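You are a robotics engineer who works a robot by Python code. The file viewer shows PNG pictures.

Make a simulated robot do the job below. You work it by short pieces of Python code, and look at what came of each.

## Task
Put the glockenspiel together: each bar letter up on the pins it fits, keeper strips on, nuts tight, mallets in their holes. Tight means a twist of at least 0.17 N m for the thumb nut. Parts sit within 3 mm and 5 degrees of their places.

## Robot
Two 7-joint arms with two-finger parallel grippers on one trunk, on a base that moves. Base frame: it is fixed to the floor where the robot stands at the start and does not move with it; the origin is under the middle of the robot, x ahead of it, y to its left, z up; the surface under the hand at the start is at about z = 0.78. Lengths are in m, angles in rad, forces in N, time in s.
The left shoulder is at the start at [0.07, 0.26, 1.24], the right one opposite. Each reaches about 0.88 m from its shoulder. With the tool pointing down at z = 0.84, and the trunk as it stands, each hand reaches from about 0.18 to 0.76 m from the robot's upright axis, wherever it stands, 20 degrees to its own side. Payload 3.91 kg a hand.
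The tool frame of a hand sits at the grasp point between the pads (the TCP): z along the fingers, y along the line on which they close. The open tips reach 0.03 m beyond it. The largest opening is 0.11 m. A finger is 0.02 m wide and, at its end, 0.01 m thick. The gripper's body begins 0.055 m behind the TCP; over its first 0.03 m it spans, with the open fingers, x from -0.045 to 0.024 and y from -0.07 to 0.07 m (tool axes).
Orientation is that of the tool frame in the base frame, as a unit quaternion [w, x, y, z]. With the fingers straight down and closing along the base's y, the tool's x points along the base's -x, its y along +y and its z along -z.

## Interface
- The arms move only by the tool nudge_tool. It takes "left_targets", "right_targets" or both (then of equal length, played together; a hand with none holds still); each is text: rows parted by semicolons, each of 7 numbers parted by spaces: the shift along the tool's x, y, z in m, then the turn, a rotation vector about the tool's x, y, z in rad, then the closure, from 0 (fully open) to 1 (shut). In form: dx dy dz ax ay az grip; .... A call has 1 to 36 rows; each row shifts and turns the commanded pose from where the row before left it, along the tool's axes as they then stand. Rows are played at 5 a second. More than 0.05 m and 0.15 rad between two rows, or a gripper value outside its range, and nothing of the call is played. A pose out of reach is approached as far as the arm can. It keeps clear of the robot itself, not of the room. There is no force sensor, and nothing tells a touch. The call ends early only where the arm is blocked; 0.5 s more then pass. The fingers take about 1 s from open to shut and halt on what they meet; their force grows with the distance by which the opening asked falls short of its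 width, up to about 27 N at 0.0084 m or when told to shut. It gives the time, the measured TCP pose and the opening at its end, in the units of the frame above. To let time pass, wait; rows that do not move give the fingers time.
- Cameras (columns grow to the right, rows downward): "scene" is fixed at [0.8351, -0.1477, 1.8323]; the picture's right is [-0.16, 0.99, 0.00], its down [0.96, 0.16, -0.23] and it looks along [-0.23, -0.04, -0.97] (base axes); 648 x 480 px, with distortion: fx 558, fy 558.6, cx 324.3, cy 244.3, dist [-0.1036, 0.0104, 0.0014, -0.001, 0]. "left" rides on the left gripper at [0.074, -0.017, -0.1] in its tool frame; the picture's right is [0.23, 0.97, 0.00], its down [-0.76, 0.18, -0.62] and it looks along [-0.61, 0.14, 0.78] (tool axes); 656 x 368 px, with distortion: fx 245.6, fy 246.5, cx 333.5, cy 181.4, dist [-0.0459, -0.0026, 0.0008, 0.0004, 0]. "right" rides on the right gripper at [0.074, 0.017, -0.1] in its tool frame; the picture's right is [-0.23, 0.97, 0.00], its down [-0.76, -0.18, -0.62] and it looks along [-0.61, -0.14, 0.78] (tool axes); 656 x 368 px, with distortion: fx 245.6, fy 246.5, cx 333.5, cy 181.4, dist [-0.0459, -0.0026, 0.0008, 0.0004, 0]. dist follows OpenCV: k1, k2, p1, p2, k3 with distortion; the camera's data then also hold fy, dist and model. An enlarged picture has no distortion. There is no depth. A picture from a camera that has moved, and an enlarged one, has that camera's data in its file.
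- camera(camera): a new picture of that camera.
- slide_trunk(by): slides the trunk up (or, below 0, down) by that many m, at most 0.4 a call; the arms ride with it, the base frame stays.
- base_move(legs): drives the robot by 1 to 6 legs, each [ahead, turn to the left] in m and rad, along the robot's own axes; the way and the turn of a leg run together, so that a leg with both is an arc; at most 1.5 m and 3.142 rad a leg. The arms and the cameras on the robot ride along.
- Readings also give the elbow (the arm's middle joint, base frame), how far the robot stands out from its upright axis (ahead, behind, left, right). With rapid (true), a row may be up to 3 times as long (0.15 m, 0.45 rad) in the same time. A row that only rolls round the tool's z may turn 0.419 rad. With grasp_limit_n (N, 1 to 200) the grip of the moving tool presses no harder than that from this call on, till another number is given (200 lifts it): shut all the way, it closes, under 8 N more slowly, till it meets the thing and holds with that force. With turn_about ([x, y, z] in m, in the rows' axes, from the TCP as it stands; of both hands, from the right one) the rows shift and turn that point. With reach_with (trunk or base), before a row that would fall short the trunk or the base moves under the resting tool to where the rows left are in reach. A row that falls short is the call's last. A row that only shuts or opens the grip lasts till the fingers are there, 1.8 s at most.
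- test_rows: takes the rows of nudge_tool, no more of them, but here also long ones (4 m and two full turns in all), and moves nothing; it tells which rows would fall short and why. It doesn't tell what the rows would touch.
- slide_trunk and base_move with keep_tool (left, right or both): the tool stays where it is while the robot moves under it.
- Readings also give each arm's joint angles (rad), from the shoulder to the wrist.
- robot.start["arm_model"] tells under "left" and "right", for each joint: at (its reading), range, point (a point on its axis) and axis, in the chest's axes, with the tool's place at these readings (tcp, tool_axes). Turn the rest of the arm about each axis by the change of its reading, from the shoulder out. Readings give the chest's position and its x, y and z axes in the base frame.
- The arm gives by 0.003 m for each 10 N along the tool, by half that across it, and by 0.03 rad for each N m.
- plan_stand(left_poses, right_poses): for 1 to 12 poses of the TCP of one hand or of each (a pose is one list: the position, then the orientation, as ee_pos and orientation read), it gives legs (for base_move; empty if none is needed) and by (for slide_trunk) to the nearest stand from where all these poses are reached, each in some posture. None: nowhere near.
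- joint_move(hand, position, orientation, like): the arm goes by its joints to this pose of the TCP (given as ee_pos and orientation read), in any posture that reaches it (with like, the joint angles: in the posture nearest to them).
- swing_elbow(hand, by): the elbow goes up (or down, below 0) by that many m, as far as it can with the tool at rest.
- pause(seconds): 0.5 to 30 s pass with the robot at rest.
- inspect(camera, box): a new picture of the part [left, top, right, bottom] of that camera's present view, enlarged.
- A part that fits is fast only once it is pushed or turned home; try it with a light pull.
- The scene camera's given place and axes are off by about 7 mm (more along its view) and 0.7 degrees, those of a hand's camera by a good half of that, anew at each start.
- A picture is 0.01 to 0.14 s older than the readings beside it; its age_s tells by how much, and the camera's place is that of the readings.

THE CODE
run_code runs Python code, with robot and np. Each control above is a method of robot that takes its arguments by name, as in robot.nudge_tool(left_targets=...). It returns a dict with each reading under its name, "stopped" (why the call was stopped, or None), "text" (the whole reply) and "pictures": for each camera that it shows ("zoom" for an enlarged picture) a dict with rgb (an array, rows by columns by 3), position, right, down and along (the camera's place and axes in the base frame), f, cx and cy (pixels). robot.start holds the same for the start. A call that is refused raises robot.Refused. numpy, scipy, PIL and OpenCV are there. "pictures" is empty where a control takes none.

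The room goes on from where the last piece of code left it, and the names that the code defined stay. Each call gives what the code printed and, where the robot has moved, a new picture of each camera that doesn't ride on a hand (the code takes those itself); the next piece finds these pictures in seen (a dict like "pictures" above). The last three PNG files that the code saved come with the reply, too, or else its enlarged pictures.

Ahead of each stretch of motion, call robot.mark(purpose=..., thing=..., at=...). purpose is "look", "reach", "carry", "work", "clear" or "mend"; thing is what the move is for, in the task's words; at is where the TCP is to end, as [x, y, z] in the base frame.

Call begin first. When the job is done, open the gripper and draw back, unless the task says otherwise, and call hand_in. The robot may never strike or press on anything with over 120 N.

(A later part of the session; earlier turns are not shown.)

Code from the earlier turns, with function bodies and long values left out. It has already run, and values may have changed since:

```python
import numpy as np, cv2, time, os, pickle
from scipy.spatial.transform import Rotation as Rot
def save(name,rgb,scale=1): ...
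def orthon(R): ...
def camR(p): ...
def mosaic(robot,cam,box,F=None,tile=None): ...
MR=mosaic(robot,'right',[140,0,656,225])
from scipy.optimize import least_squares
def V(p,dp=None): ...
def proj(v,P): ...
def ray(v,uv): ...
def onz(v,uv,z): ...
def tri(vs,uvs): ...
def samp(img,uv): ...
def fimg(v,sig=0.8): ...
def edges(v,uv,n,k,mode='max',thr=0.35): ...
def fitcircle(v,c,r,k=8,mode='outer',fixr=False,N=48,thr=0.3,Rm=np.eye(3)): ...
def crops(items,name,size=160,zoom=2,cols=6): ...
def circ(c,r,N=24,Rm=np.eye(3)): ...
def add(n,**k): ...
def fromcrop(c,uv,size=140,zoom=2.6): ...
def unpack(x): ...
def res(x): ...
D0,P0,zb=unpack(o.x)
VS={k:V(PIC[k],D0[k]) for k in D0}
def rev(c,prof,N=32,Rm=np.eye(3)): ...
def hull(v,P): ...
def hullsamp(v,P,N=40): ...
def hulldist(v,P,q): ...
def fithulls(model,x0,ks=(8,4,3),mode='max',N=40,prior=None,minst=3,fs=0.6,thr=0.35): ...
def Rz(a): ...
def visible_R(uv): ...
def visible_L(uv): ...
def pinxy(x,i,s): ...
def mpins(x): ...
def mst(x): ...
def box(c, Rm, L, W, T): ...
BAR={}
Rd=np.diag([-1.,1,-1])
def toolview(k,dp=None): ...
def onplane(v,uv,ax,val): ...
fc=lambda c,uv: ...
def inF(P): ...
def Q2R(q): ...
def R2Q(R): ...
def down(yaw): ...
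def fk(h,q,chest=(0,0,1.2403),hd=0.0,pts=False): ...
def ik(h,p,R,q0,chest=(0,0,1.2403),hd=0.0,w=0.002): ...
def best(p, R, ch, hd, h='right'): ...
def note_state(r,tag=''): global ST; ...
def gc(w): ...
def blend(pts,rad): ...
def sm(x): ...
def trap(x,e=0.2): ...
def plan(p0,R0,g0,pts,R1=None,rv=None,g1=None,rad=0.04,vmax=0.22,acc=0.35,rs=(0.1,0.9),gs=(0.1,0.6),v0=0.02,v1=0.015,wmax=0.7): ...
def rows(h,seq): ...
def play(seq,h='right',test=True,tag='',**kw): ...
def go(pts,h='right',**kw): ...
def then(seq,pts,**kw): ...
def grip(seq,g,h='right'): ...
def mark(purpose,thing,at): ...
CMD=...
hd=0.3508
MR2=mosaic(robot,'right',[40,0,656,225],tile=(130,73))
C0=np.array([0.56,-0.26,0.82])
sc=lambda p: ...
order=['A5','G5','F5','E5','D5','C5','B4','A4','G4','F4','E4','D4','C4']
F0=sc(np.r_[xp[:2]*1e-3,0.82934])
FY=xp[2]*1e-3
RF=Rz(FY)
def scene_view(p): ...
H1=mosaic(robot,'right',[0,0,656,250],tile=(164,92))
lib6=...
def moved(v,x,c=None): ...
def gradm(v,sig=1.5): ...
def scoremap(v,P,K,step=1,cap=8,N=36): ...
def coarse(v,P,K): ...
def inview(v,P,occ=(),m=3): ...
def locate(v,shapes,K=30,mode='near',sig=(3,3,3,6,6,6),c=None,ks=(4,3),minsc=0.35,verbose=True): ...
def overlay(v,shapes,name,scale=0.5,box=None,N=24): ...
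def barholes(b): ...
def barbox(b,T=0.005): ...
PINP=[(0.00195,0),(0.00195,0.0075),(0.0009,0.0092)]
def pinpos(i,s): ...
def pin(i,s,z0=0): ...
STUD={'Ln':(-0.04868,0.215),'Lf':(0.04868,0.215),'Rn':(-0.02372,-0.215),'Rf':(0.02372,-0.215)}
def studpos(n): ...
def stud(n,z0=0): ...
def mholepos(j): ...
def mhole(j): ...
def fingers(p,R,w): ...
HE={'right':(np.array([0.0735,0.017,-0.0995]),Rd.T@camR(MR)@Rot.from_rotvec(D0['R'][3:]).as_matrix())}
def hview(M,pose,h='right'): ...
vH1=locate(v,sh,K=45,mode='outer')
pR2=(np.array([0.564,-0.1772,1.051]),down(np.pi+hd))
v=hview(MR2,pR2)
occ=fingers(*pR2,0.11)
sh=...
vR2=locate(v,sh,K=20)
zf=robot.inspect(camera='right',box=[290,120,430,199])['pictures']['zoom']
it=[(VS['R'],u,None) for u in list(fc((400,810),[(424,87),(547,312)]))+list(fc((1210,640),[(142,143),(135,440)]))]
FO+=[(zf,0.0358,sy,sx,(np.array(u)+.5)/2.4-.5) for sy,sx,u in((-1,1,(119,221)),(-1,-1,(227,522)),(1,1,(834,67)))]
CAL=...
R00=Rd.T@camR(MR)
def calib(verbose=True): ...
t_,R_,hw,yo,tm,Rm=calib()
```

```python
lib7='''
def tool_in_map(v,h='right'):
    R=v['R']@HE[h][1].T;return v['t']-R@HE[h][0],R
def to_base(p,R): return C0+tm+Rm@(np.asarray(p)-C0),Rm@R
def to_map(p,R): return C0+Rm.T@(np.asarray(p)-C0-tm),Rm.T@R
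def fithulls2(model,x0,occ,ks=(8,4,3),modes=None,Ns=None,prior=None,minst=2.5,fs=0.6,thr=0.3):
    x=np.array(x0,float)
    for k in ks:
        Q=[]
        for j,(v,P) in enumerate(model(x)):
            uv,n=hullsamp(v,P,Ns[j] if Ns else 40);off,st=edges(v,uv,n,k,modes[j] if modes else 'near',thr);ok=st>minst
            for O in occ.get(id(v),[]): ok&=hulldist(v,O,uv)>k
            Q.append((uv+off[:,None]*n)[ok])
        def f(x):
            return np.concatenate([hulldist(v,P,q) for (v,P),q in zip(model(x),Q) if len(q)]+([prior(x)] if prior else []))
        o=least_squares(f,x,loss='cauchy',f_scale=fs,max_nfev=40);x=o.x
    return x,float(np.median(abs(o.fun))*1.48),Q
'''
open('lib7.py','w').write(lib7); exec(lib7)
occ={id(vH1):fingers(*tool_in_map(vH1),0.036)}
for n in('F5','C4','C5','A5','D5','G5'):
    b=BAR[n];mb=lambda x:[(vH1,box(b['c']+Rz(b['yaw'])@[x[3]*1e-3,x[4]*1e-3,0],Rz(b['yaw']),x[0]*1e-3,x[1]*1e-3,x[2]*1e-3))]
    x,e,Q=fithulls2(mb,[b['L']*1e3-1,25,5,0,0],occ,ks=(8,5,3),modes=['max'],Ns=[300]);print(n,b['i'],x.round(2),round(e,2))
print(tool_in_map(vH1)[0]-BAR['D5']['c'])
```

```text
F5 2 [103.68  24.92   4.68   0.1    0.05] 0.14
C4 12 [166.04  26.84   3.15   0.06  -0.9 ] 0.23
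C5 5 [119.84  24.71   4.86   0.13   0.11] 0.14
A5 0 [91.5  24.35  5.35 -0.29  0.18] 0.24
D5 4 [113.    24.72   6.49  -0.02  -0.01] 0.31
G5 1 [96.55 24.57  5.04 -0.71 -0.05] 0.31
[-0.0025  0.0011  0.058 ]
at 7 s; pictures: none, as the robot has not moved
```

```python
v=VS['S']
for n in order:
    b=BAR[n];R=Rz(b['yaw']);ss=np.arange(b['sp']/2+0.008,0.1,0.0001)
    pr=np.mean([samp(fimg(v),proj(v,b['c']+np.stack([-ss,ss*0+y,ss*0],1)@R.T)[None])[0] for y in(-.005,0,.005)],0)
    d=np.linalg.norm(pr-pr[:40].mean(0),axis=1);j=np.argmax(d>45);g=np.linalg.norm(np.diff(pr,axis=0),axis=1);j=j-6+np.argmax(g[j-6:j+10])
    b['L']=2*(ss[j]+0.00005);print(n,round(b['L']*1e3,1),end='; ')
b=BAR['D5'];pm,Rt=tool_in_map(vH1)
tg=b['c']+[0,0,0.030-0.0045];p=CMD['right'][0]+Rm@(tg-pm);Rg=to_base(tg,down(b['yaw']))[1]
mark('reach','bar D (short)',p)
seq=go([p+[0,0,0.012],p],R1=Rg,rad=0.01,rs=(0,0.6),vmax=0.08)
seq=grip(seq,1.0)
r=play(seq,tag='gripD5',grasp_limit_n=12)
G1=mosaic(robot,'right',[100,0,560,240],tile=(164,92));save('a.png',G1['rgb'],0.7)
```

```text
A5 92.5; G5 98.1; F5 104.1; E5 106.5; D5 112.7; C5 119.5; B4 123.1; A4 130.7; G4 138.5; F4 146.7; E4 150.7; D4 159.9; C4 169.9; gripD5 t=8.9 n=4 cmd [ 0.4582 -0.2786  0.8267] read-cmd mm [-0.4 -1.7 -0.8] mrad [-2.7  1.7  1.9] w 0.0248 q [1.485, 1.173, -2.128, 2.147, -1.035, -0.36, -0.276] elb [0.4295, -0.4806, 1.2129] chest [0.0, -0.0008, 1.2432]
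at 9 s; pictures: scene, a.png
```

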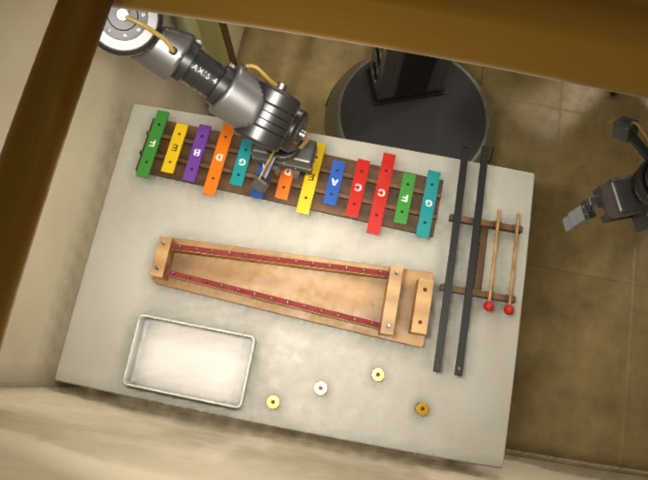

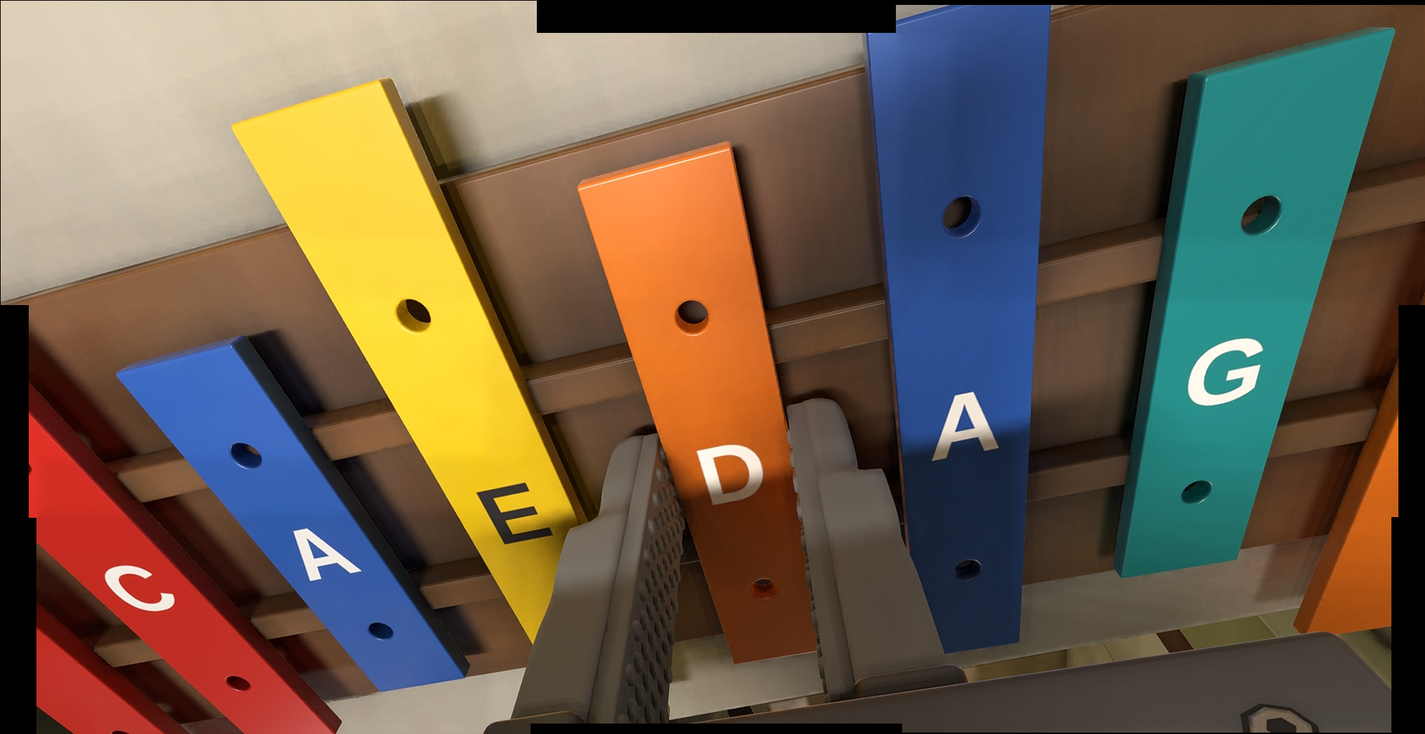

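```python
lib8='''
def held_in_map(hb,pose):
    p,R=pose;b=dict(hb);b['c']=p+R@hb['c'];b['R']=R@hb['R'];return b
def map_shapes(skip=None):
    sh=[];occ=[]
    for n,b in BAR.items():
        if n==skip: continue
        if not b.get('placed'): sh+=barholes(b)
    pl={b['i'] for n,b in BAR.items() if b.get('placed') and n!=skip}
    sh+=[pin(i,s) for i in range(13) for s in(-1,1) if i not in pl]+[stud(n) for n in STUD]+[mhole(0),mhole(1)]
    sh+=[P for n,b in BAR.items() if b.get('placed') and b.get('meas') and n!=skip for P in barholes(b)]
    return sh
def frame_occ():
    return [box(F0+RF@[0,s*0.2145,0.0114],RF,L,0.024,0.04) for s,L in((1,0.125),(-1,0.075))]
def loc(M,held=None,skip=None,K=25,h='right',w=None,extra=(),shapes=None,tag=None,guess=None):
    pose=to_map(*CMD[h][:2]) if guess is None else guess;v=hview(M,pose,h);w=ST[h+'_grip_width'] if w is None else w
    occ=fingers(*pose,w)+list(extra)
    if held is not None: occ.append(barbox(held_in_map(held,pose)))
    sh=[P for P in (map_shapes(skip) if shapes is None else shapes) if inview(v,P,occ,m=8) and np.linalg.norm(P.mean(0)-v['t'])<0.45]
    v=locate(v,sh,K=K,c=pose[0],sig=(2,2,2,4,4,4))
    if tag: CAL.append((tag,v,tuple(a.copy() for a in CMD[h][:2])))
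    return v
def fit_held(v,hb,w,K=20,h='right'):
    """hb: bar in tool axes (c: middle of the top face). returns the refined one"""
    pose=tool_in_map(v,h);occ=fingers(*pose,w);b0=held_in_map(hb,pose)
    def bar(x):
        b=dict(b0);b['c']=b0['c']+b0['R']@np.array(x[:3])*1e-3;b['R']=b0['R']@Rot.from_rotvec(np.array(x[3:6])*1e-3).as_matrix();return b
    vis=[j for j,P in enumerate(barholes(b0)) if inview(v,P,occ,m=2)]
    sig=np.array([2,1,0.7,8,15,8.]);x=np.zeros(6)
    q=np.array([proj(v,barholes(b0)[j].mean(0))+coarse(v,barholes(b0)[j],K)[0] for j in vis])
    x=least_squares(lambda x:np.r_[(proj(v,np.array([barholes(bar(x))[j].mean(0) for j in vis]))-q).ravel()/1.5,x/sig],x,loss='cauchy',f_scale=2).x
    def model(x):
        b=bar(x);H=barholes(b);B=rbox(b);return [(v,H[j]) for j in vis]+[(v,B)]
    x,e,Q=fithulls2(model,x,{id(v):occ},ks=(5,3,3),modes=['outer']*len(vis)+['max'],Ns=[48]*len(vis)+[140],prior=lambda x:x/sig*1.0)
    b=bar(x);o=dict(hb);o['c']=pose[1].T@(b['c']-pose[0]);o['R']=pose[1].T@b['R']
    print('  held: %d holes, rms %.2f, change'%(len(vis),e),x.round(2),'c in tool',(o['c']*1e3).round(2))
    return o,b
def rbox(b,e=0.0004):
    R=b.get('R',Rz(b['yaw']));L,W,T=b['L'],0.025,0.005
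    return np.concatenate([box(b['c']-R@[0,0,e],R,L,W,T-2*e),box(b['c'],R,L-2*e,W-2*e,T)])
def in_tool(b,pose):
    o=dict(b);o['c']=pose[1].T@(b['c']-pose[0]);o['R']=pose[1].T@b.get('R',Rz(b['yaw']));return o
def slot(i,dz=0): return F0+RF@[0,(i-6)*0.031,0.005+dz]
def tool_for(hb,c,R):
    Rt=R@hb['R'].T;return c-Rt@hb['c'],Rt
def ypr(R): return (Rot.from_matrix(R).as_rotvec()*1e3).round(1)
'''
open('lib8.py','w').write(lib8); exec(lib8)
vG=loc(G1,skip='D5',tag='gD5');pose=tool_in_map(vG);print('tool-bar',(pose[0]-BAR['D5']['c'])*1e3,ypr(pose[1]@down(BAR['D5']['yaw']).T))
HB,bm=fit_held(vG,in_tool(BAR['D5'],pose),0.025);print(ypr(HB['R']@np.diag([1,-1,-1.])))
overlay(vG,vG['used']+barholes(bm)+[rbox(bm)],'a.png',0.7)
```

```text
located with 7/7 shapes, rms 0.60 px, dx [-0.19 -0.81  0.36 -1.65  3.43  3.55]
tool-bar [-0.2386 -0.6344 25.5081] [-1.6  3.4  3.5]
  held: 2 holes, rms 0.51, change [-0.78 -0.53 -0.42 -0.6   6.9   1.23] c in tool [-0.49 -0.17 25.93]
[ 1.3 -3.6  2.3]
at 9 s; pictures: a.png
```

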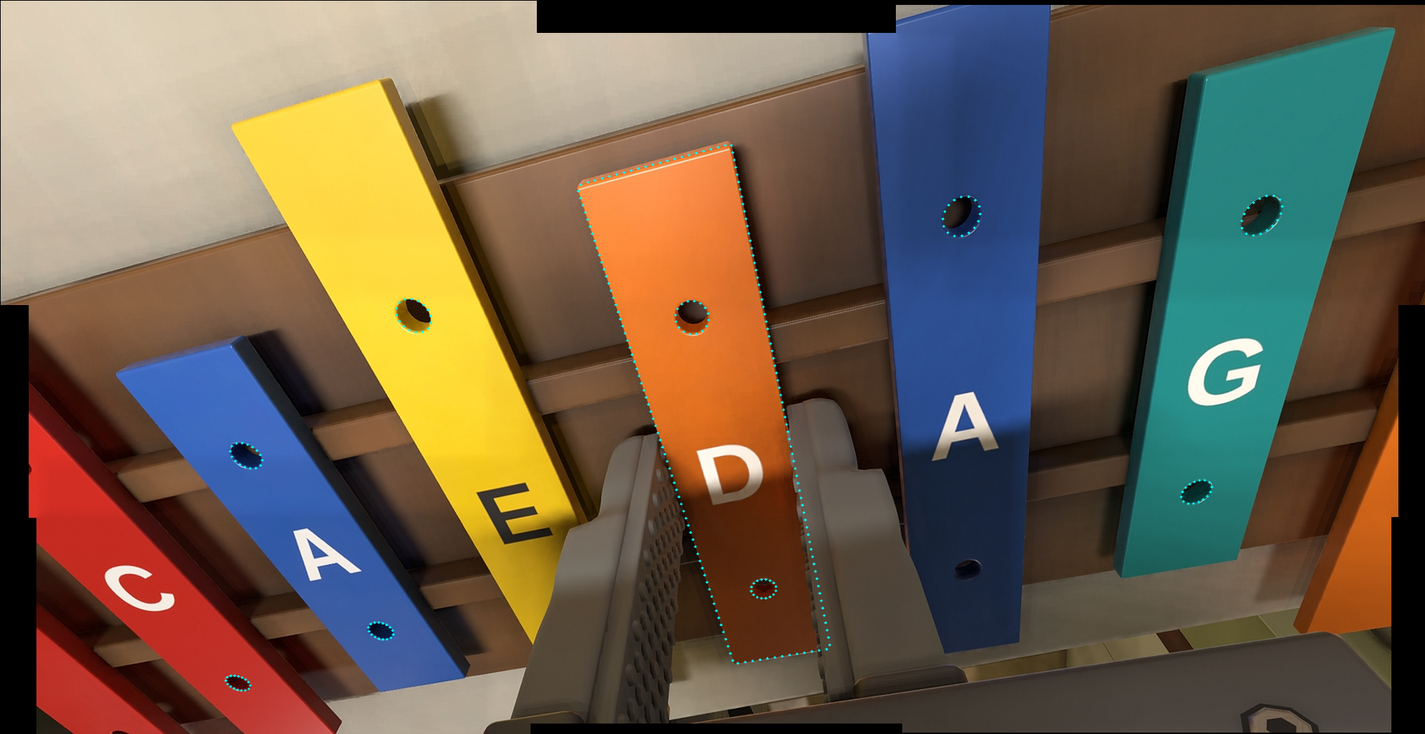

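```python
src=open('lib8.py').read().replace("def fit_held(v,hb,w,K=20,h='right'):","def fit_held(v,hb,w,K=20,h='right',sig=(2,1,0.01,0.2,0.2,8)):").replace("sig=np.array([2,1,0.7,8,15,8.]);","sig=np.array(sig,float);")
open('lib8.py','w').write(src);exec(src)
HB,bm=fit_held(vG,in_tool(BAR['D5'],pose),0.025)
def carry_bar(n,hb,hover=0.0135,top=0.030):
    i=BAR[n]['i'];p1,R1=to_base(*tool_for(hb,slot(i,hover),RF));p0=CMD['right'][0]
    zt=p1[2]-hover+top
    mark('carry',LAB[n],p1)
    seq=go([np.r_[p0[:2],zt],np.r_[p1[:2],zt],p1],R1=R1,rad=[(0.045,0.06),(0.04,0.012)],rs=(0.2,0.85),vmax=0.2)
    return seq
LAB={n:'bar %s (%s)'%(n[0],{'4':'long','5':'short'}[n[1]]) for n in BAR};LAB['B4']='bar B'
seq=carry_bar('D5',HB)
for p,R,g in seq: print(p, end=' ')
r=play(seq,tag='hovS4')
M=mosaic(robot,'right',[40,0,620,240],tile=(164,92));vP=loc(M,held=HB,skip='D5',tag='hS4',extra=frame_occ()[:0])
HB2,bm=fit_held(vP,HB,0.025);print('bar-slot',(bm['c']-slot(4))@RF*1e3,ypr(RF.T@bm['R']))
overlay(vP,vP['used']+barholes(bm)+[rbox(bm)],'a.png',0.6)
```

```text
held: 2 holes, rms 0.71, change [-0.54 -0.59 -0.    0.    0.05  0.39] c in tool [-0.26 -0.1  25.51]
[ 0.4582 -0.2786  0.8366] [ 0.4594 -0.2788  0.8541] [ 0.4656 -0.2801  0.8684] [ 0.477  -0.2824  0.8787] [ 0.4933 -0.2857  0.8848] [ 0.5146 -0.29    0.8871] [ 0.5437 -0.296   0.8871] [ 0.5803 -0.3034  0.8871] [ 0.6152 -0.3105  0.8871] [ 0.6432 -0.3162  0.887 ] [ 0.6639 -0.3203  0.8845] [ 0.6747 -0.3225  0.8771] [ 0.675  -0.3226  0.8706] hovS4 t=11.9 n=13 cmd [ 0.675  -0.3226  0.8706] read-cmd mm [ 0.  -1.8 -1.8] mrad [ 1.1 -3.6  3.4] w 0.0248 q [1.606, 0.963, -2.08, 1.295, -1.11, 0.147, -0.846] elb [0.4827, -0.4184, 1.2314] chest [0.0008, -0.0014, 1.2415]
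  located with 20/20 shapes, rms 0.42 px, dx [ 0.47 -1.03 -0.2   2.79 -1.73  1.64]
  held: 2 holes, rms 0.58, change [-0.14 -0.08 -0.   -0.    0.01  1.35] c in tool [-0.4  -0.02 25.51]
bar-slot [ 0.3939 -1.0323 13.296 ] [ 2.8 -1.7  3. ]
at 12 s; pictures: scene, a.png
```

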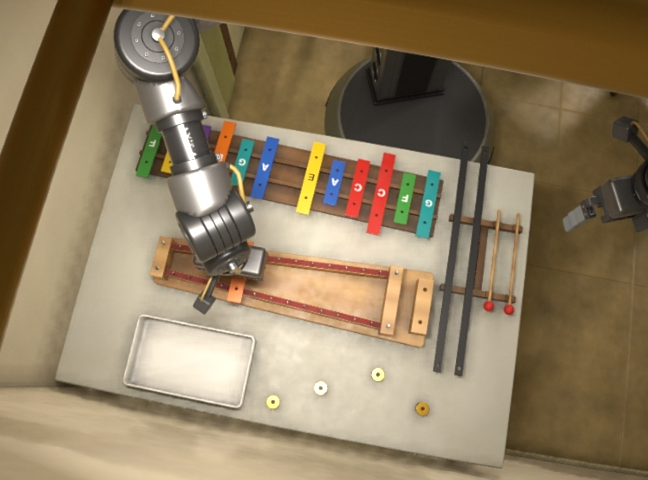

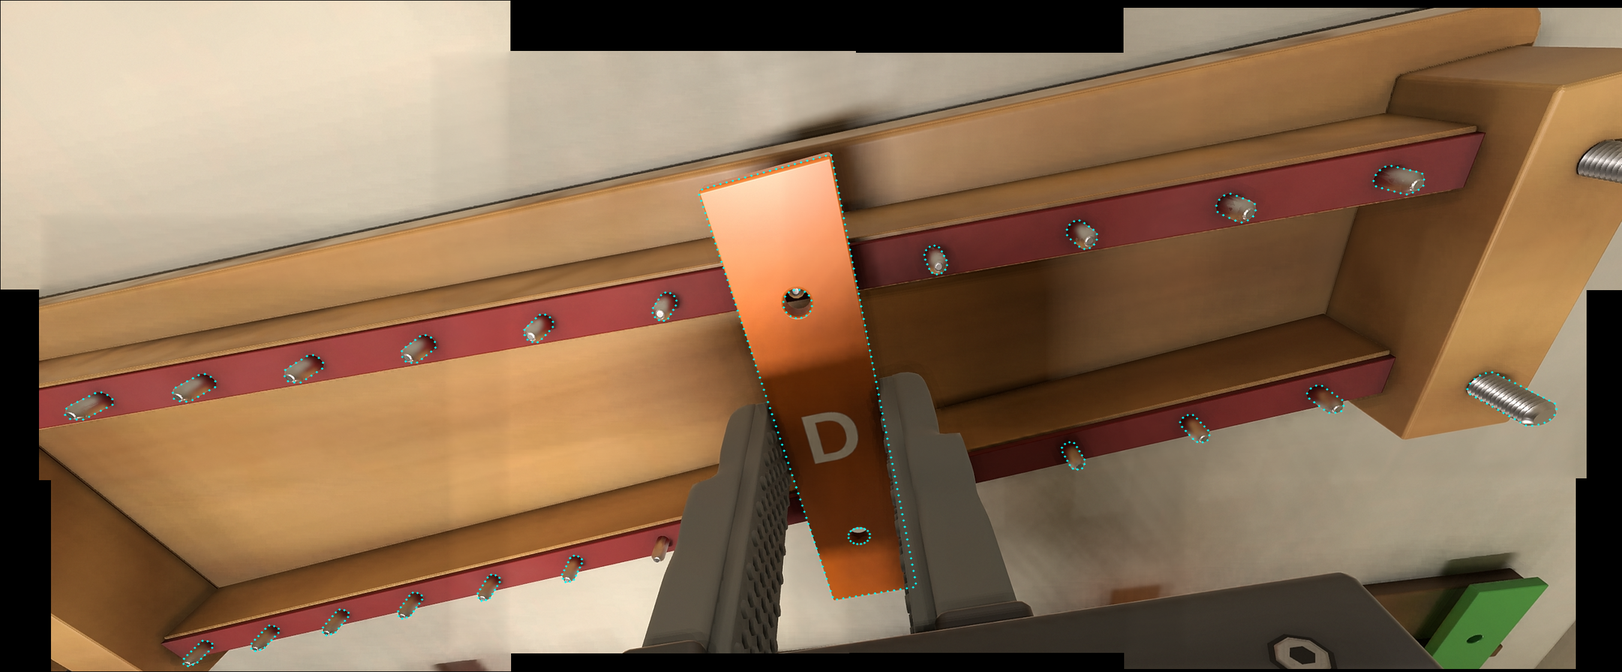

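```python
def lower_bar(n,bm,v,dz=0.0004,first=0.0025):
    i=BAR[n]['i'];pm,Rt=tool_in_map(v);hb=in_tool(bm,(pm,Rt));p1,R1=tool_for(hb,slot(i,dz),RF)
    p0,R0,g=CMD['right'];d=Rm@(p1-pm);dR=Rm@R1@Rt.T@Rm.T;R=dR@R0
    if np.linalg.norm(ypr(dR)[:2])<6: R=Rz(ypr(dR)[2]*1e-3)@R0
    pe=p0+d;mark('carry',LAB[n],pe)
    z0=p0[2]-first;nz=max(2,int(np.ceil((z0-pe[2])/0.0035)))
    seq=[(np.r_[pe[:2],z0],R,g)]+[(np.r_[pe[:2],z0+(pe[2]-z0)*k/nz],R,g) for k in range(1,nz+1)]
    return seq
def check_bar(n,hb,tag,box=[40,0,620,240],img='a.png',**kw):
    M=mosaic(robot,'right',box,tile=(164,92));v=loc(M,held=hb,skip=n,tag=tag)
    hb2,bm=fit_held(v,hb,0.025,**kw);print('  bar-slot',((bm['c']-slot(BAR[n]['i']))@RF*1e3).round(2),ypr(RF.T@bm['R']))
    overlay(v,v['used']+barholes(bm)+[rbox(bm)],img,0.6);return v,hb2,bm
r=play(lower_bar('D5',bm,vP),tag='lowS4')
v,hb2,bm=check_bar('D5',HB,None)
```

```text
lowS4 t=13.1 n=4 cmd [ 0.6746 -0.3215  0.8577] read-cmd mm [-0.  -0.  -0.4] mrad [ 3.1 -3.7  6.4] w 0.0248 q [1.574, 0.953, -2.079, 1.279, -1.084, 0.143, -0.846] elb [0.4828, -0.4165, 1.2265] chest [0.0011, -0.0013, 1.2415]
  located with 16/16 shapes, rms 0.47 px, dx [ 0.57 -0.53 -0.5   3.21 -1.86  4.87]
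  held: 2 holes, rms 0.99, change [-0.17 -0.09  0.    0.    0.03  1.31] c in tool [-0.43 -0.01 25.51]
  bar-slot [0.11 0.58 0.1 ] [ 3.3 -1.8  3.2]
at 13 s; pictures: scene, a.png
```

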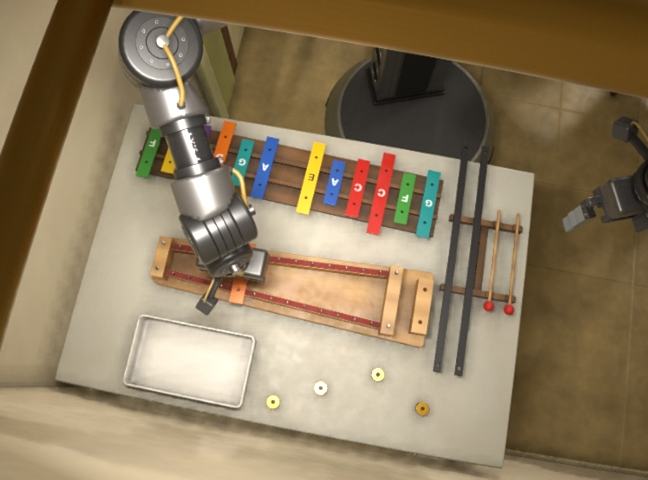

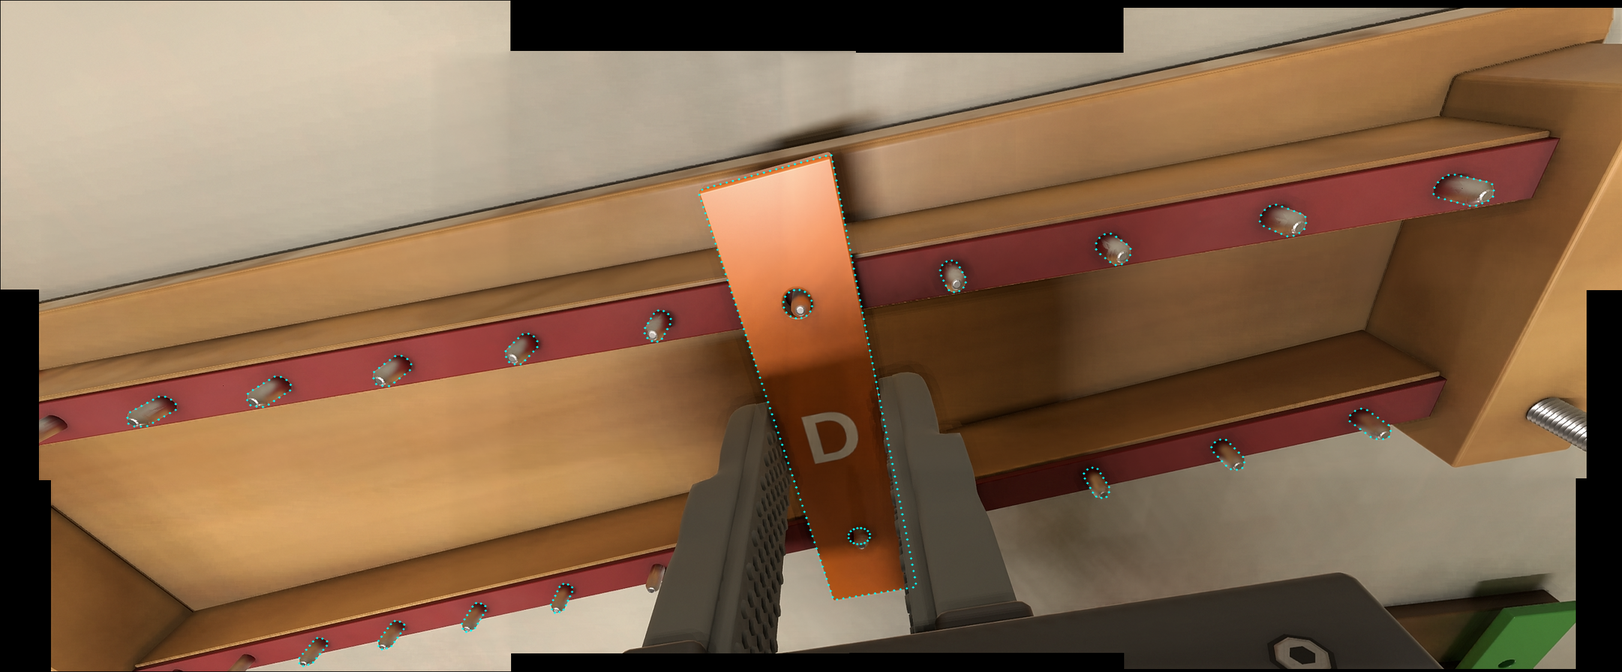

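```python
def placed(n,bm):
    b=BAR[n];b['rack']=b['c'].copy();b['placed']=True;b['c']=slot(b['i']);b['yaw']=FY
placed('D5',bm)
t_,R_,hw,yo,tm,Rm=calib();HE['right']=(t_,R_)
CH=np.array([0.0005,-0.001,1.242])
for n in('B4','E5','F4'): print(n,best(BAR[n]['c']+[0,0,0.023],down(0),CH,hd))
def reach_bar(n,depth=0.0043,w=0.036,wrel=0.036,du=0.0,turn=0.0,release=True,top=0.888):
    b=BAR[n];p1,R1=to_base(b['c']+Rz(b['yaw'])@[du,0,0.030-depth],down(b['yaw']+turn));p0=CMD['right'][0]
    if release:
        mark('clear','bar on its pins',p0);play(grip([],gc(wrel)),tag='release',test=False)
    mark('reach',LAB[n],p1)
    zt=max(top,p0[2]+0.028)
    seq=go([np.r_[p0[:2],zt],np.r_[p1[:2],zt],p1],R1=R1,g1=gc(w),rad=[(0.015,0.05),(0.06,0.035)],rs=(0.1,0.8),gs=(0.1,0.6),vmax=0.22)
    return grip(seq,1.0)
def after_grip(n,w=0.025,box=[40,0,620,240],img='a.png'):
    M=mosaic(robot,'right',box,tile=(164,92));v=loc(M,skip=n,tag='g'+n);pose=tool_in_map(v)
    print('  tool-bar',((pose[0]-BAR[n]['c'])*1e3).round(2))
    hb,bm=fit_held(v,in_tool(BAR[n],pose),w);overlay(v,v['used']+barholes(bm)+[rbox(bm)],img,0.45);return v,hb
r=play(reach_bar('B4'),tag='gripB4',grasp_limit_n=12)
vG,HB=after_grip('B4');print(r['stands out'])
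```

```text
finger px [-0.1  1.1  0.1 -0.2 -0.4 -0.6  0.2  1.3 -0.1 -0.7 -0.4 -1.5  0.3  0.3]
start [-0.23  0.27 -0.64] [ 0.3 -0.7 -0.7]
turned [0.09 0.59 0.22] [-0.4  0.4 -0.3]
hD5 [-0.01  0.25  0.3 ] [-0.7 -0.3 -2. ]
gD5 [-0.23 -0.38  0.31] [-1.8  2.9  2.8]
hS4 [ 0.39 -0.73 -0.19] [ 2.7 -2.3  0.9]
[ 72.49  15.92 -95.2   -4.73  -1.46  -0.85   9.63   0.68   2.47  -0.65  -2.63   0.83   0.01   1.9 ]
B4 (array([ 1.3688,  1.6315, -1.9987,  1.9179, -0.967 , -0.1896, -0.9957]), np.float64(7.018288762558681e-07), np.float64(0.49905561111519037), array([ 0.2881, -0.5765,  1.2286]))
E5 (array([ 1.3706,  1.692 , -2.0077,  1.8091, -0.9444, -0.1167, -1.1464]), np.float64(5.559399453508464e-07), np.float64(0.5216321731642031), array([ 0.2667, -0.5839,  1.2329]))
F4 (array([ 1.3258,  1.7265, -1.9868,  1.6823, -0.9126, -0.0303, -1.2831]), np.float64(5.575038207139392e-07), np.float64(0.553432899340885), array([ 0.2545, -0.5875,  1.2375]))
release t=14.2 n=1 cmd [ 0.6746 -0.3215  0.8577] read-cmd mm [-0.3 -0.3  0.1] mrad [ 3.1 -3.7  6.4] w 0.0358 q [1.574, 0.955, -2.079, 1.279, -1.086, 0.143, -0.846] elb [0.4828, -0.4165, 1.2265] chest [0.0007, -0.0012, 1.2415]
gripB4 t=18.4 n=15 cmd [ 0.4465 -0.4659  0.8271] read-cmd mm [-1.2 -1.  -0.1] mrad [-0.8 -0.   2.5] w 0.025 q [1.574, 1.639, -2.175, 1.904, -0.997, -0.185, -0.949] elb [0.2856, -0.5783, 1.2246] chest [0.0013, -0.0003, 1.2404]
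  located with 9/9 shapes, rms 0.50 px, dx [-0.46 -0.32 -0.03  1.7   1.98  0.16]
  tool-bar [-0.46 -0.32 25.67]
  held: 2 holes, rms 0.49, change [-0.01 -0.27  0.    0.    0.07 -1.64] c in tool [ 0.48 -0.04 25.67]
[0.641, 0.284, 0.323, 0.703]
at 18 s; pictures: scene, a.png
```

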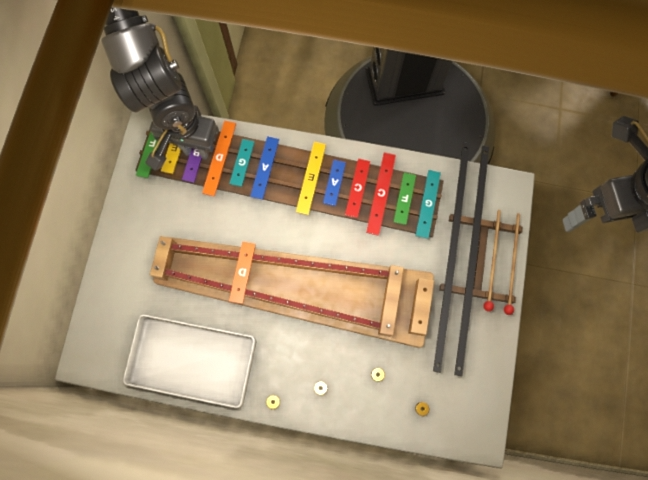

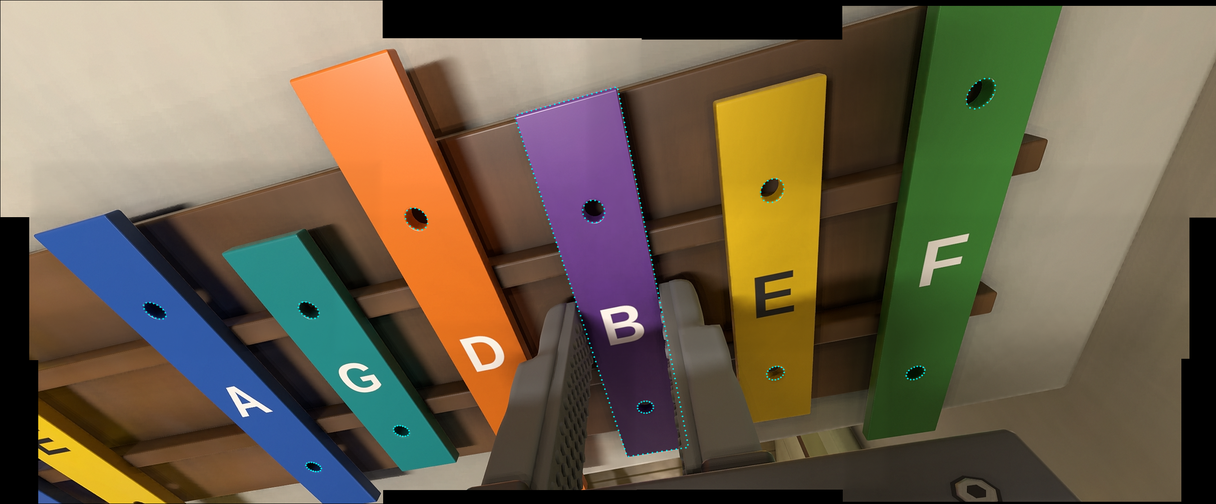

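```python
z=robot.inspect(camera='scene',box=[110,0,270,125])['pictures']['zoom'];save('c.png',np.clip(255*(z['rgb']/255.)**0.6,0,255),2)
zw=scene_view(z)
M=mosaic(robot,'right',[380,60,656,300],tile=(164,92));save('d.png',np.clip(255*(M['rgb']/255.)**0.6,0,255),1)
vw=dict(V(M),R=vG['R'],t=vG['t'])
```

```text
at 18 s; pictures: c.png, d.png
```

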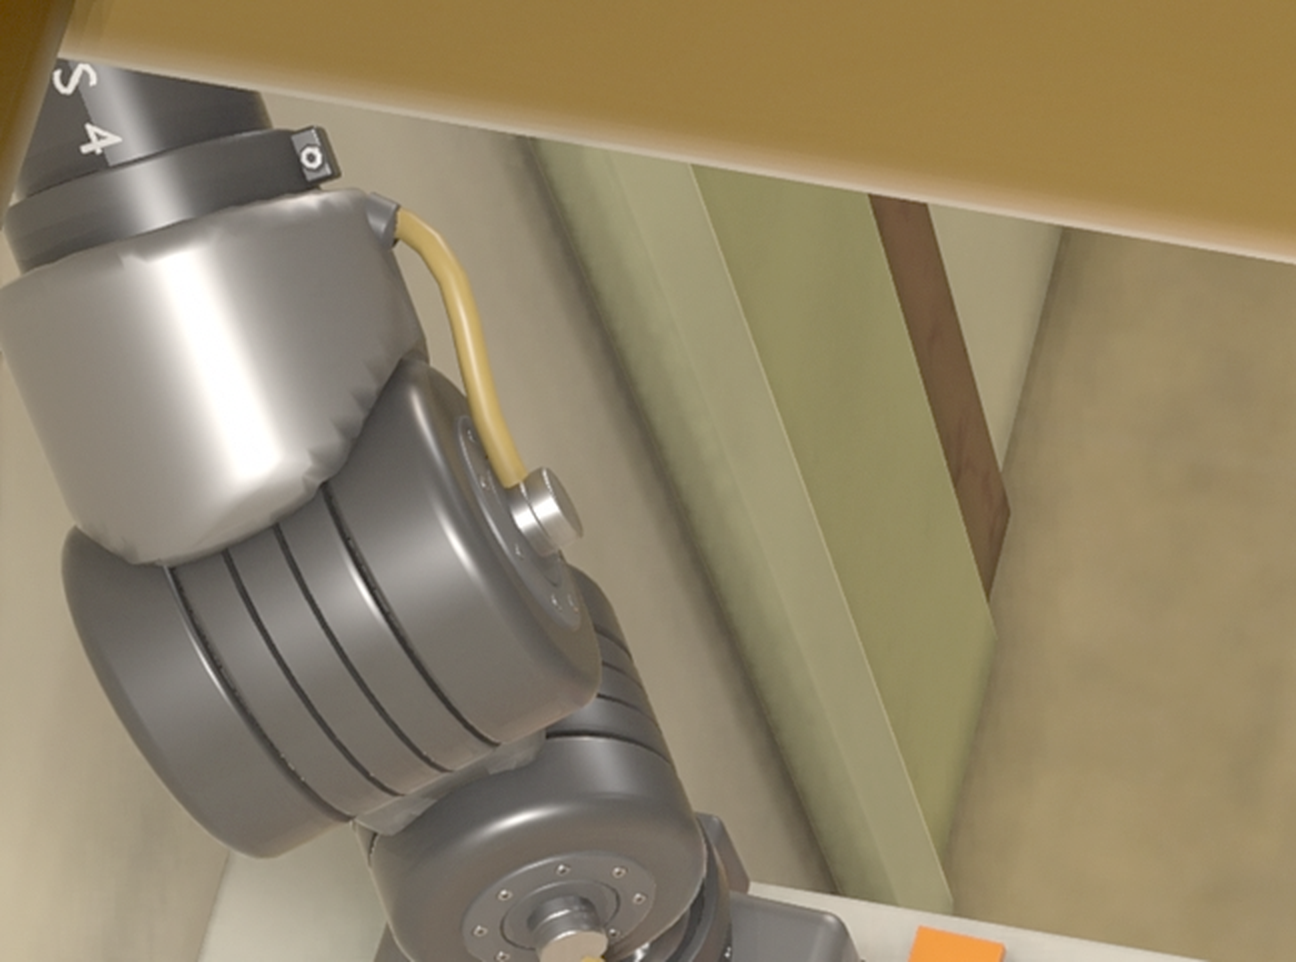

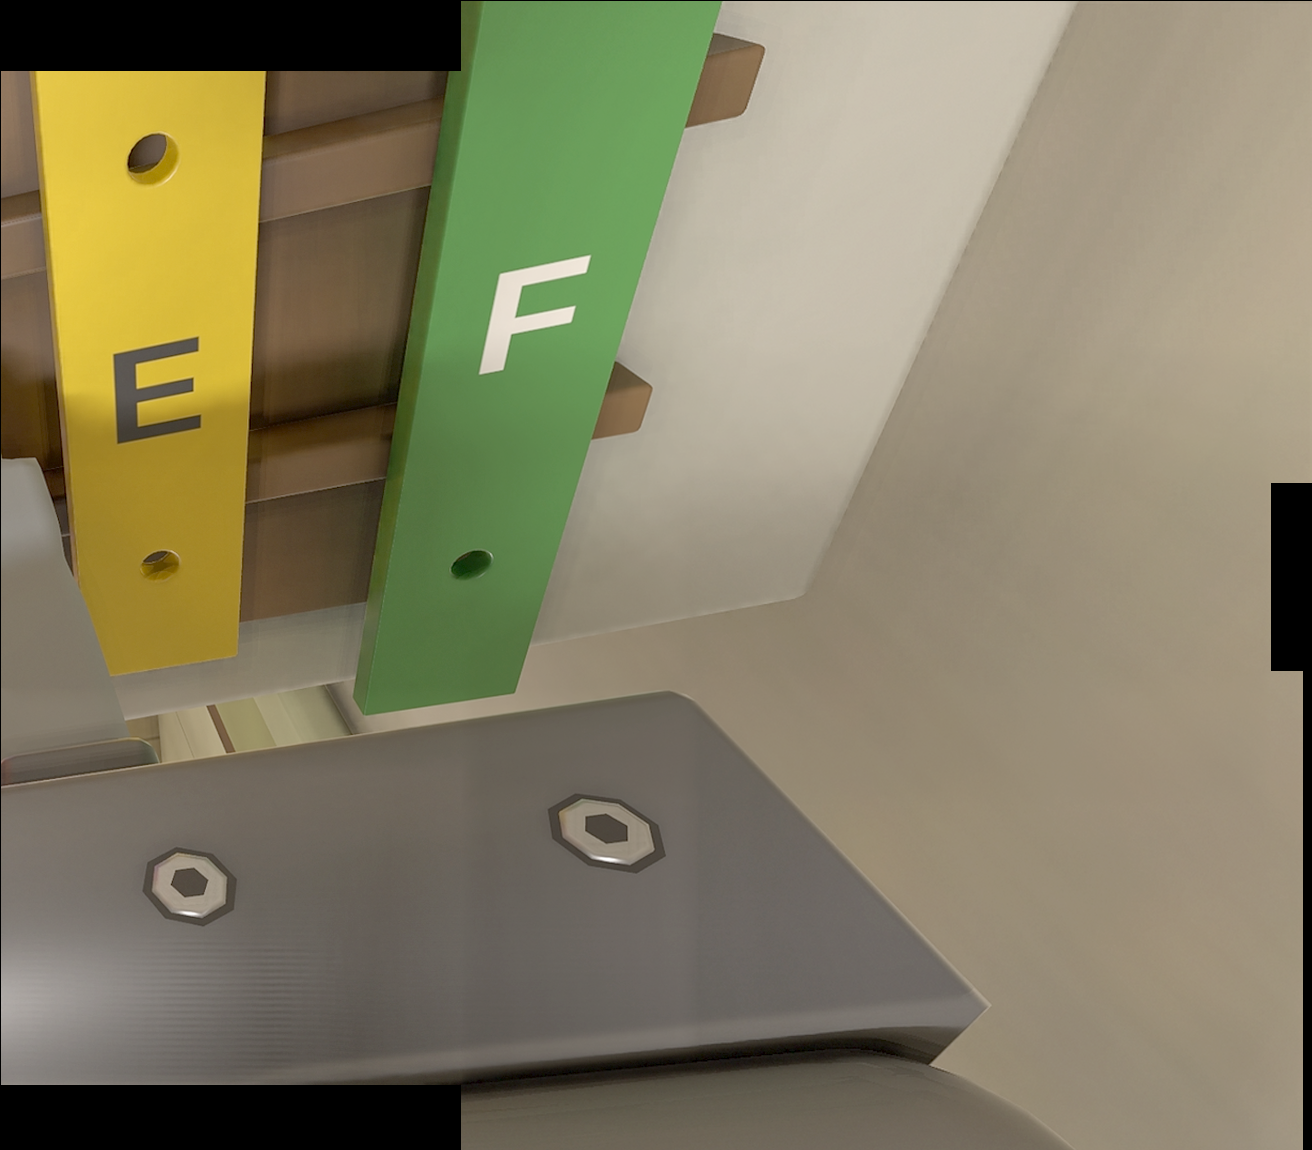

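```python
c=onz(zw,np.array([951,900])/2,0.0);print('front foot',c)
print(onplane(zw,np.array([[840,890],[530,135],[690,165]])/2,0,c[0]))
print('hand cam',onplane(vw,np.array([[325,684],[362,733]],float),0,c[0]))
r=play(carry_bar('B4',HB),tag='hovB4')
vP,hb2,bm=check_bar('B4',HB,'hS6')
```

```text
front foot [-0.0172 -0.6304  0.    ]
[[-0.0172 -0.6885 -0.0082]
 [-0.0172 -0.6879  0.5773]
 [-0.0172 -0.63    0.5735]]
hand cam [[-0.0172 -0.6733  0.4638]
 [-0.0172 -0.6781  0.5081]]
hovB4 t=21.7 n=14 cmd [ 0.6753 -0.2603  0.8709] read-cmd mm [-0.9  0.4  0.5] mrad [ 1.6 -2.  -2.7] w 0.025 q [1.55, 0.883, -1.948, 1.33, -1.182, 0.084, -0.737] elb [0.4966, -0.3864, 1.2268] chest [0.0003, -0.0002, 1.2398]
  located with 17/17 shapes, rms 0.43 px, dx [-0.22  0.09  0.09  3.27  0.02 -2.15]
  held: 2 holes, rms 0.65, change [-0.01 -0.01 -0.   -0.    0.01  0.47] c in tool [ 0.47 -0.02 25.67]
  bar-slot [-0.23  0.16 13.59] [ 3.3  0.1 -1.7]
at 22 s; pictures: scene, a.png
```

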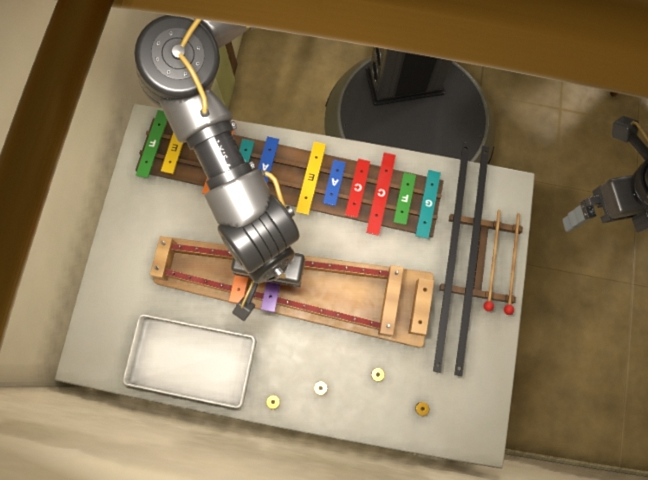

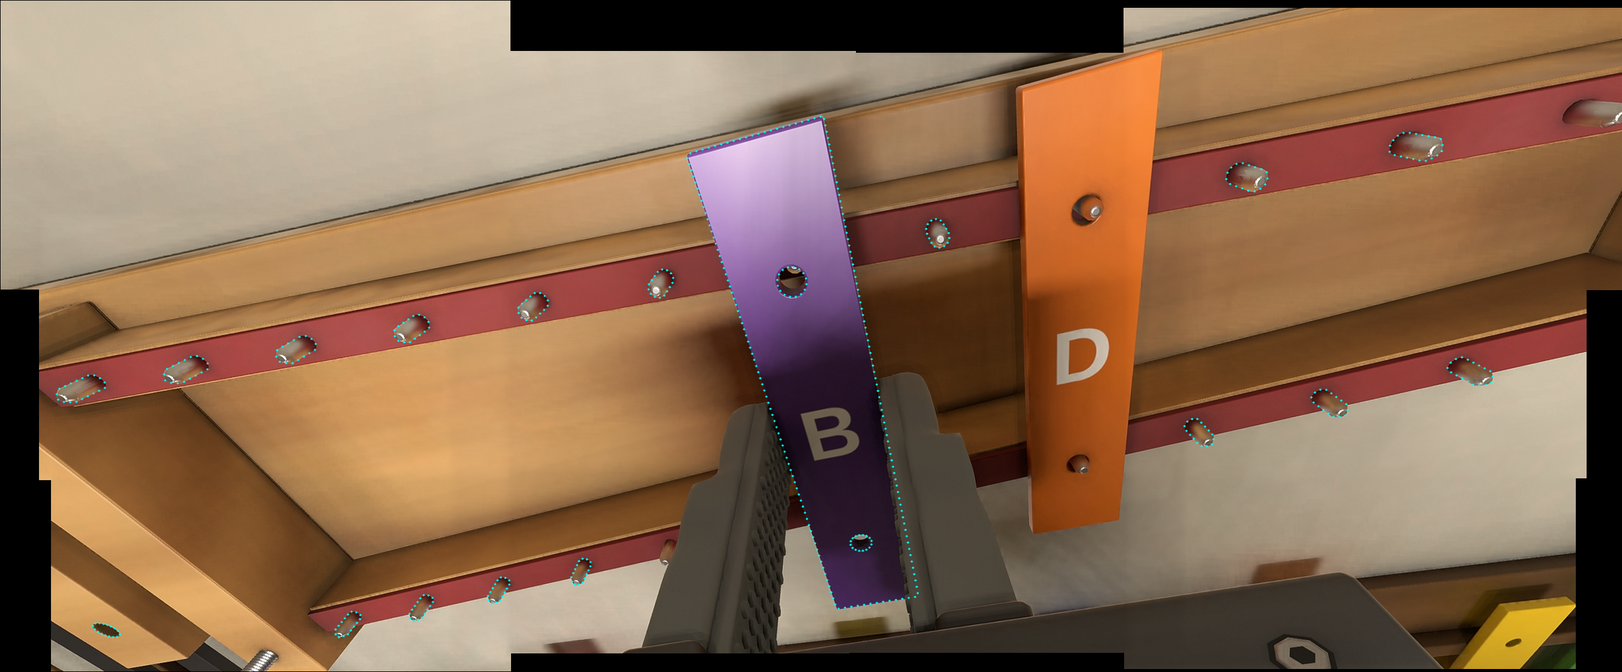

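```python
def lower_bar(n,bm,v,dz=0.0004,first=0.0025,gain=0.75):
    i=BAR[n]['i'];pm,Rt=tool_in_map(v);hb=in_tool(bm,(pm,Rt));p1,R1=tool_for(hb,slot(i,dz),RF)
    p0,R0,g=CMD['right'];dR=Rm@R1@Rt.T@Rm.T;a=ypr(dR)
    if np.linalg.norm(a[:2])<8:
        R=Rz(a[2]*1e-3*gain)@R0;d=Rm@(slot(i,dz)-(pm+Rz(a[2]*1e-3*gain)@(bm['c']-pm)))
    else: R=dR@R0;d=Rm@(p1-pm)
    if np.linalg.norm(d[:2])<0.0015: d[:2]*=gain
    pe=p0+d;mark('carry',LAB[n],pe)
    z0=p0[2]-first;nz=max(2,int(np.ceil((z0-pe[2])/0.0035)))
    return [(np.r_[pe[:2],z0],R,g)]+[(np.r_[pe[:2],z0+(pe[2]-z0)*k/nz],R,g) for k in range(1,nz+1)]
def seat(n,dz=0.0004,**kw):
    play(lower_bar(n,bm,vP,dz),tag='low'+n)
    v,h2,b2=check_bar(n,hb2,None,img='b.png',**kw);e=(b2['c']-slot(BAR[n]['i'],dz))@RF*1e3
    assert abs(e[2])<1.0 and np.linalg.norm(e[:2])<1.4 and np.linalg.norm(h2['c']-hb2['c'])<0.0006,e
    placed(n,b2)
def fetch(n,**kw):
    global vG,HB,vP,hb2,bm
    play(reach_bar(n,**kw),tag='grip'+n,grasp_limit_n=12);assert 0.0235<ST['right_grip_width']<0.026
    vG,HB=after_grip(n,img='c.png');assert 0.0245<HB['c'][2]<0.027
    play(carry_bar(n,HB),tag='hov'+n)
    vP,hb2,bm=check_bar(n,HB,'hS'+n)
seat('B4');fetch('G4')
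```

```text
lowB4 t=23.0 n=5 cmd [ 0.6755 -0.2604  0.8577] read-cmd mm [ 0.4 -1.7 -0.1] mrad [ 1.6 -2.  -4. ] w 0.025 q [1.52, 0.874, -1.951, 1.306, -1.155, 0.08, -0.747] elb [0.4962, -0.3855, 1.2148] chest [0.0005, -0.0001, 1.2398]
  located with 14/14 shapes, rms 0.46 px, dx [ 0.21 -0.74 -0.29  3.63  0.36 -3.31]
  held: 2 holes, rms 0.82, change [-0.01 -0.02 -0.    0.    0.02  0.41] c in tool [ 0.46  0.   25.67]
  bar-slot [ 0.37 -0.81  0.02] [ 3.6  0.5 -1.2]
release t=23.8 n=1 cmd [ 0.6755 -0.2604  0.8577] read-cmd mm [ 0.7  0.6 -2. ] mrad [ 1.6 -2.  -4. ] w 0.0356 q [1.52, 0.873, -1.951, 1.304, -1.155, 0.08, -0.747] elb [0.4969, -0.3825, 1.2175] chest [0.0003, -0.0001, 1.2398]
gripG4 t=28.5 n=16 cmd [0.4757 0.0029 0.8275] read-cmd mm [-0.1  0.1 -0.9] mrad [-2.7  4.1 -3.5] w 0.0248 q [1.491, 0.37, -2.0, 1.866, -1.152, -0.197, 0.314] elb [0.5314, -0.2038, 1.1927] chest [0.0001, -0.0012, 1.2333]
  located with 5/5 shapes, rms 0.55 px, dx [ 0.46  0.54 -0.49 -3.92  4.43 -2.75]
  tool-bar [ 0.46  0.54 25.21]
  held: 2 holes, rms 0.81, change [ 0.18  0.61  0.   -0.   -0.   -0.82] c in tool [-0.14 -0.15 25.21]
hovG4 t=31.6 n=14 cmd [ 0.6772 -0.1983  0.8705] read-cmd mm [ 0.  -1.2 -1.8] mrad [ 1.3  1.8 -2.9] w 0.0248 q [1.592, 0.731, -2.086, 1.321, -1.093, 0.14, -0.579] elb [0.5178, -0.333, 1.2391] chest [0.0015, -0.0009, 1.2476]
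  located with 13/13 shapes, rms 0.42 px, dx [ 0.44 -0.33 -1.01  1.88  3.99 -2.09]
  held: 2 holes, rms 0.94, change [-0.29 -0.06  0.   -0.    0.04 -0.27] c in tool [-0.43 -0.08 25.22]
  bar-slot [ 0.05 -0.33 12.49] [ 1.8  4.1 -2.4]
at 32 s; pictures: scene, b.png, c.png, a.png
```

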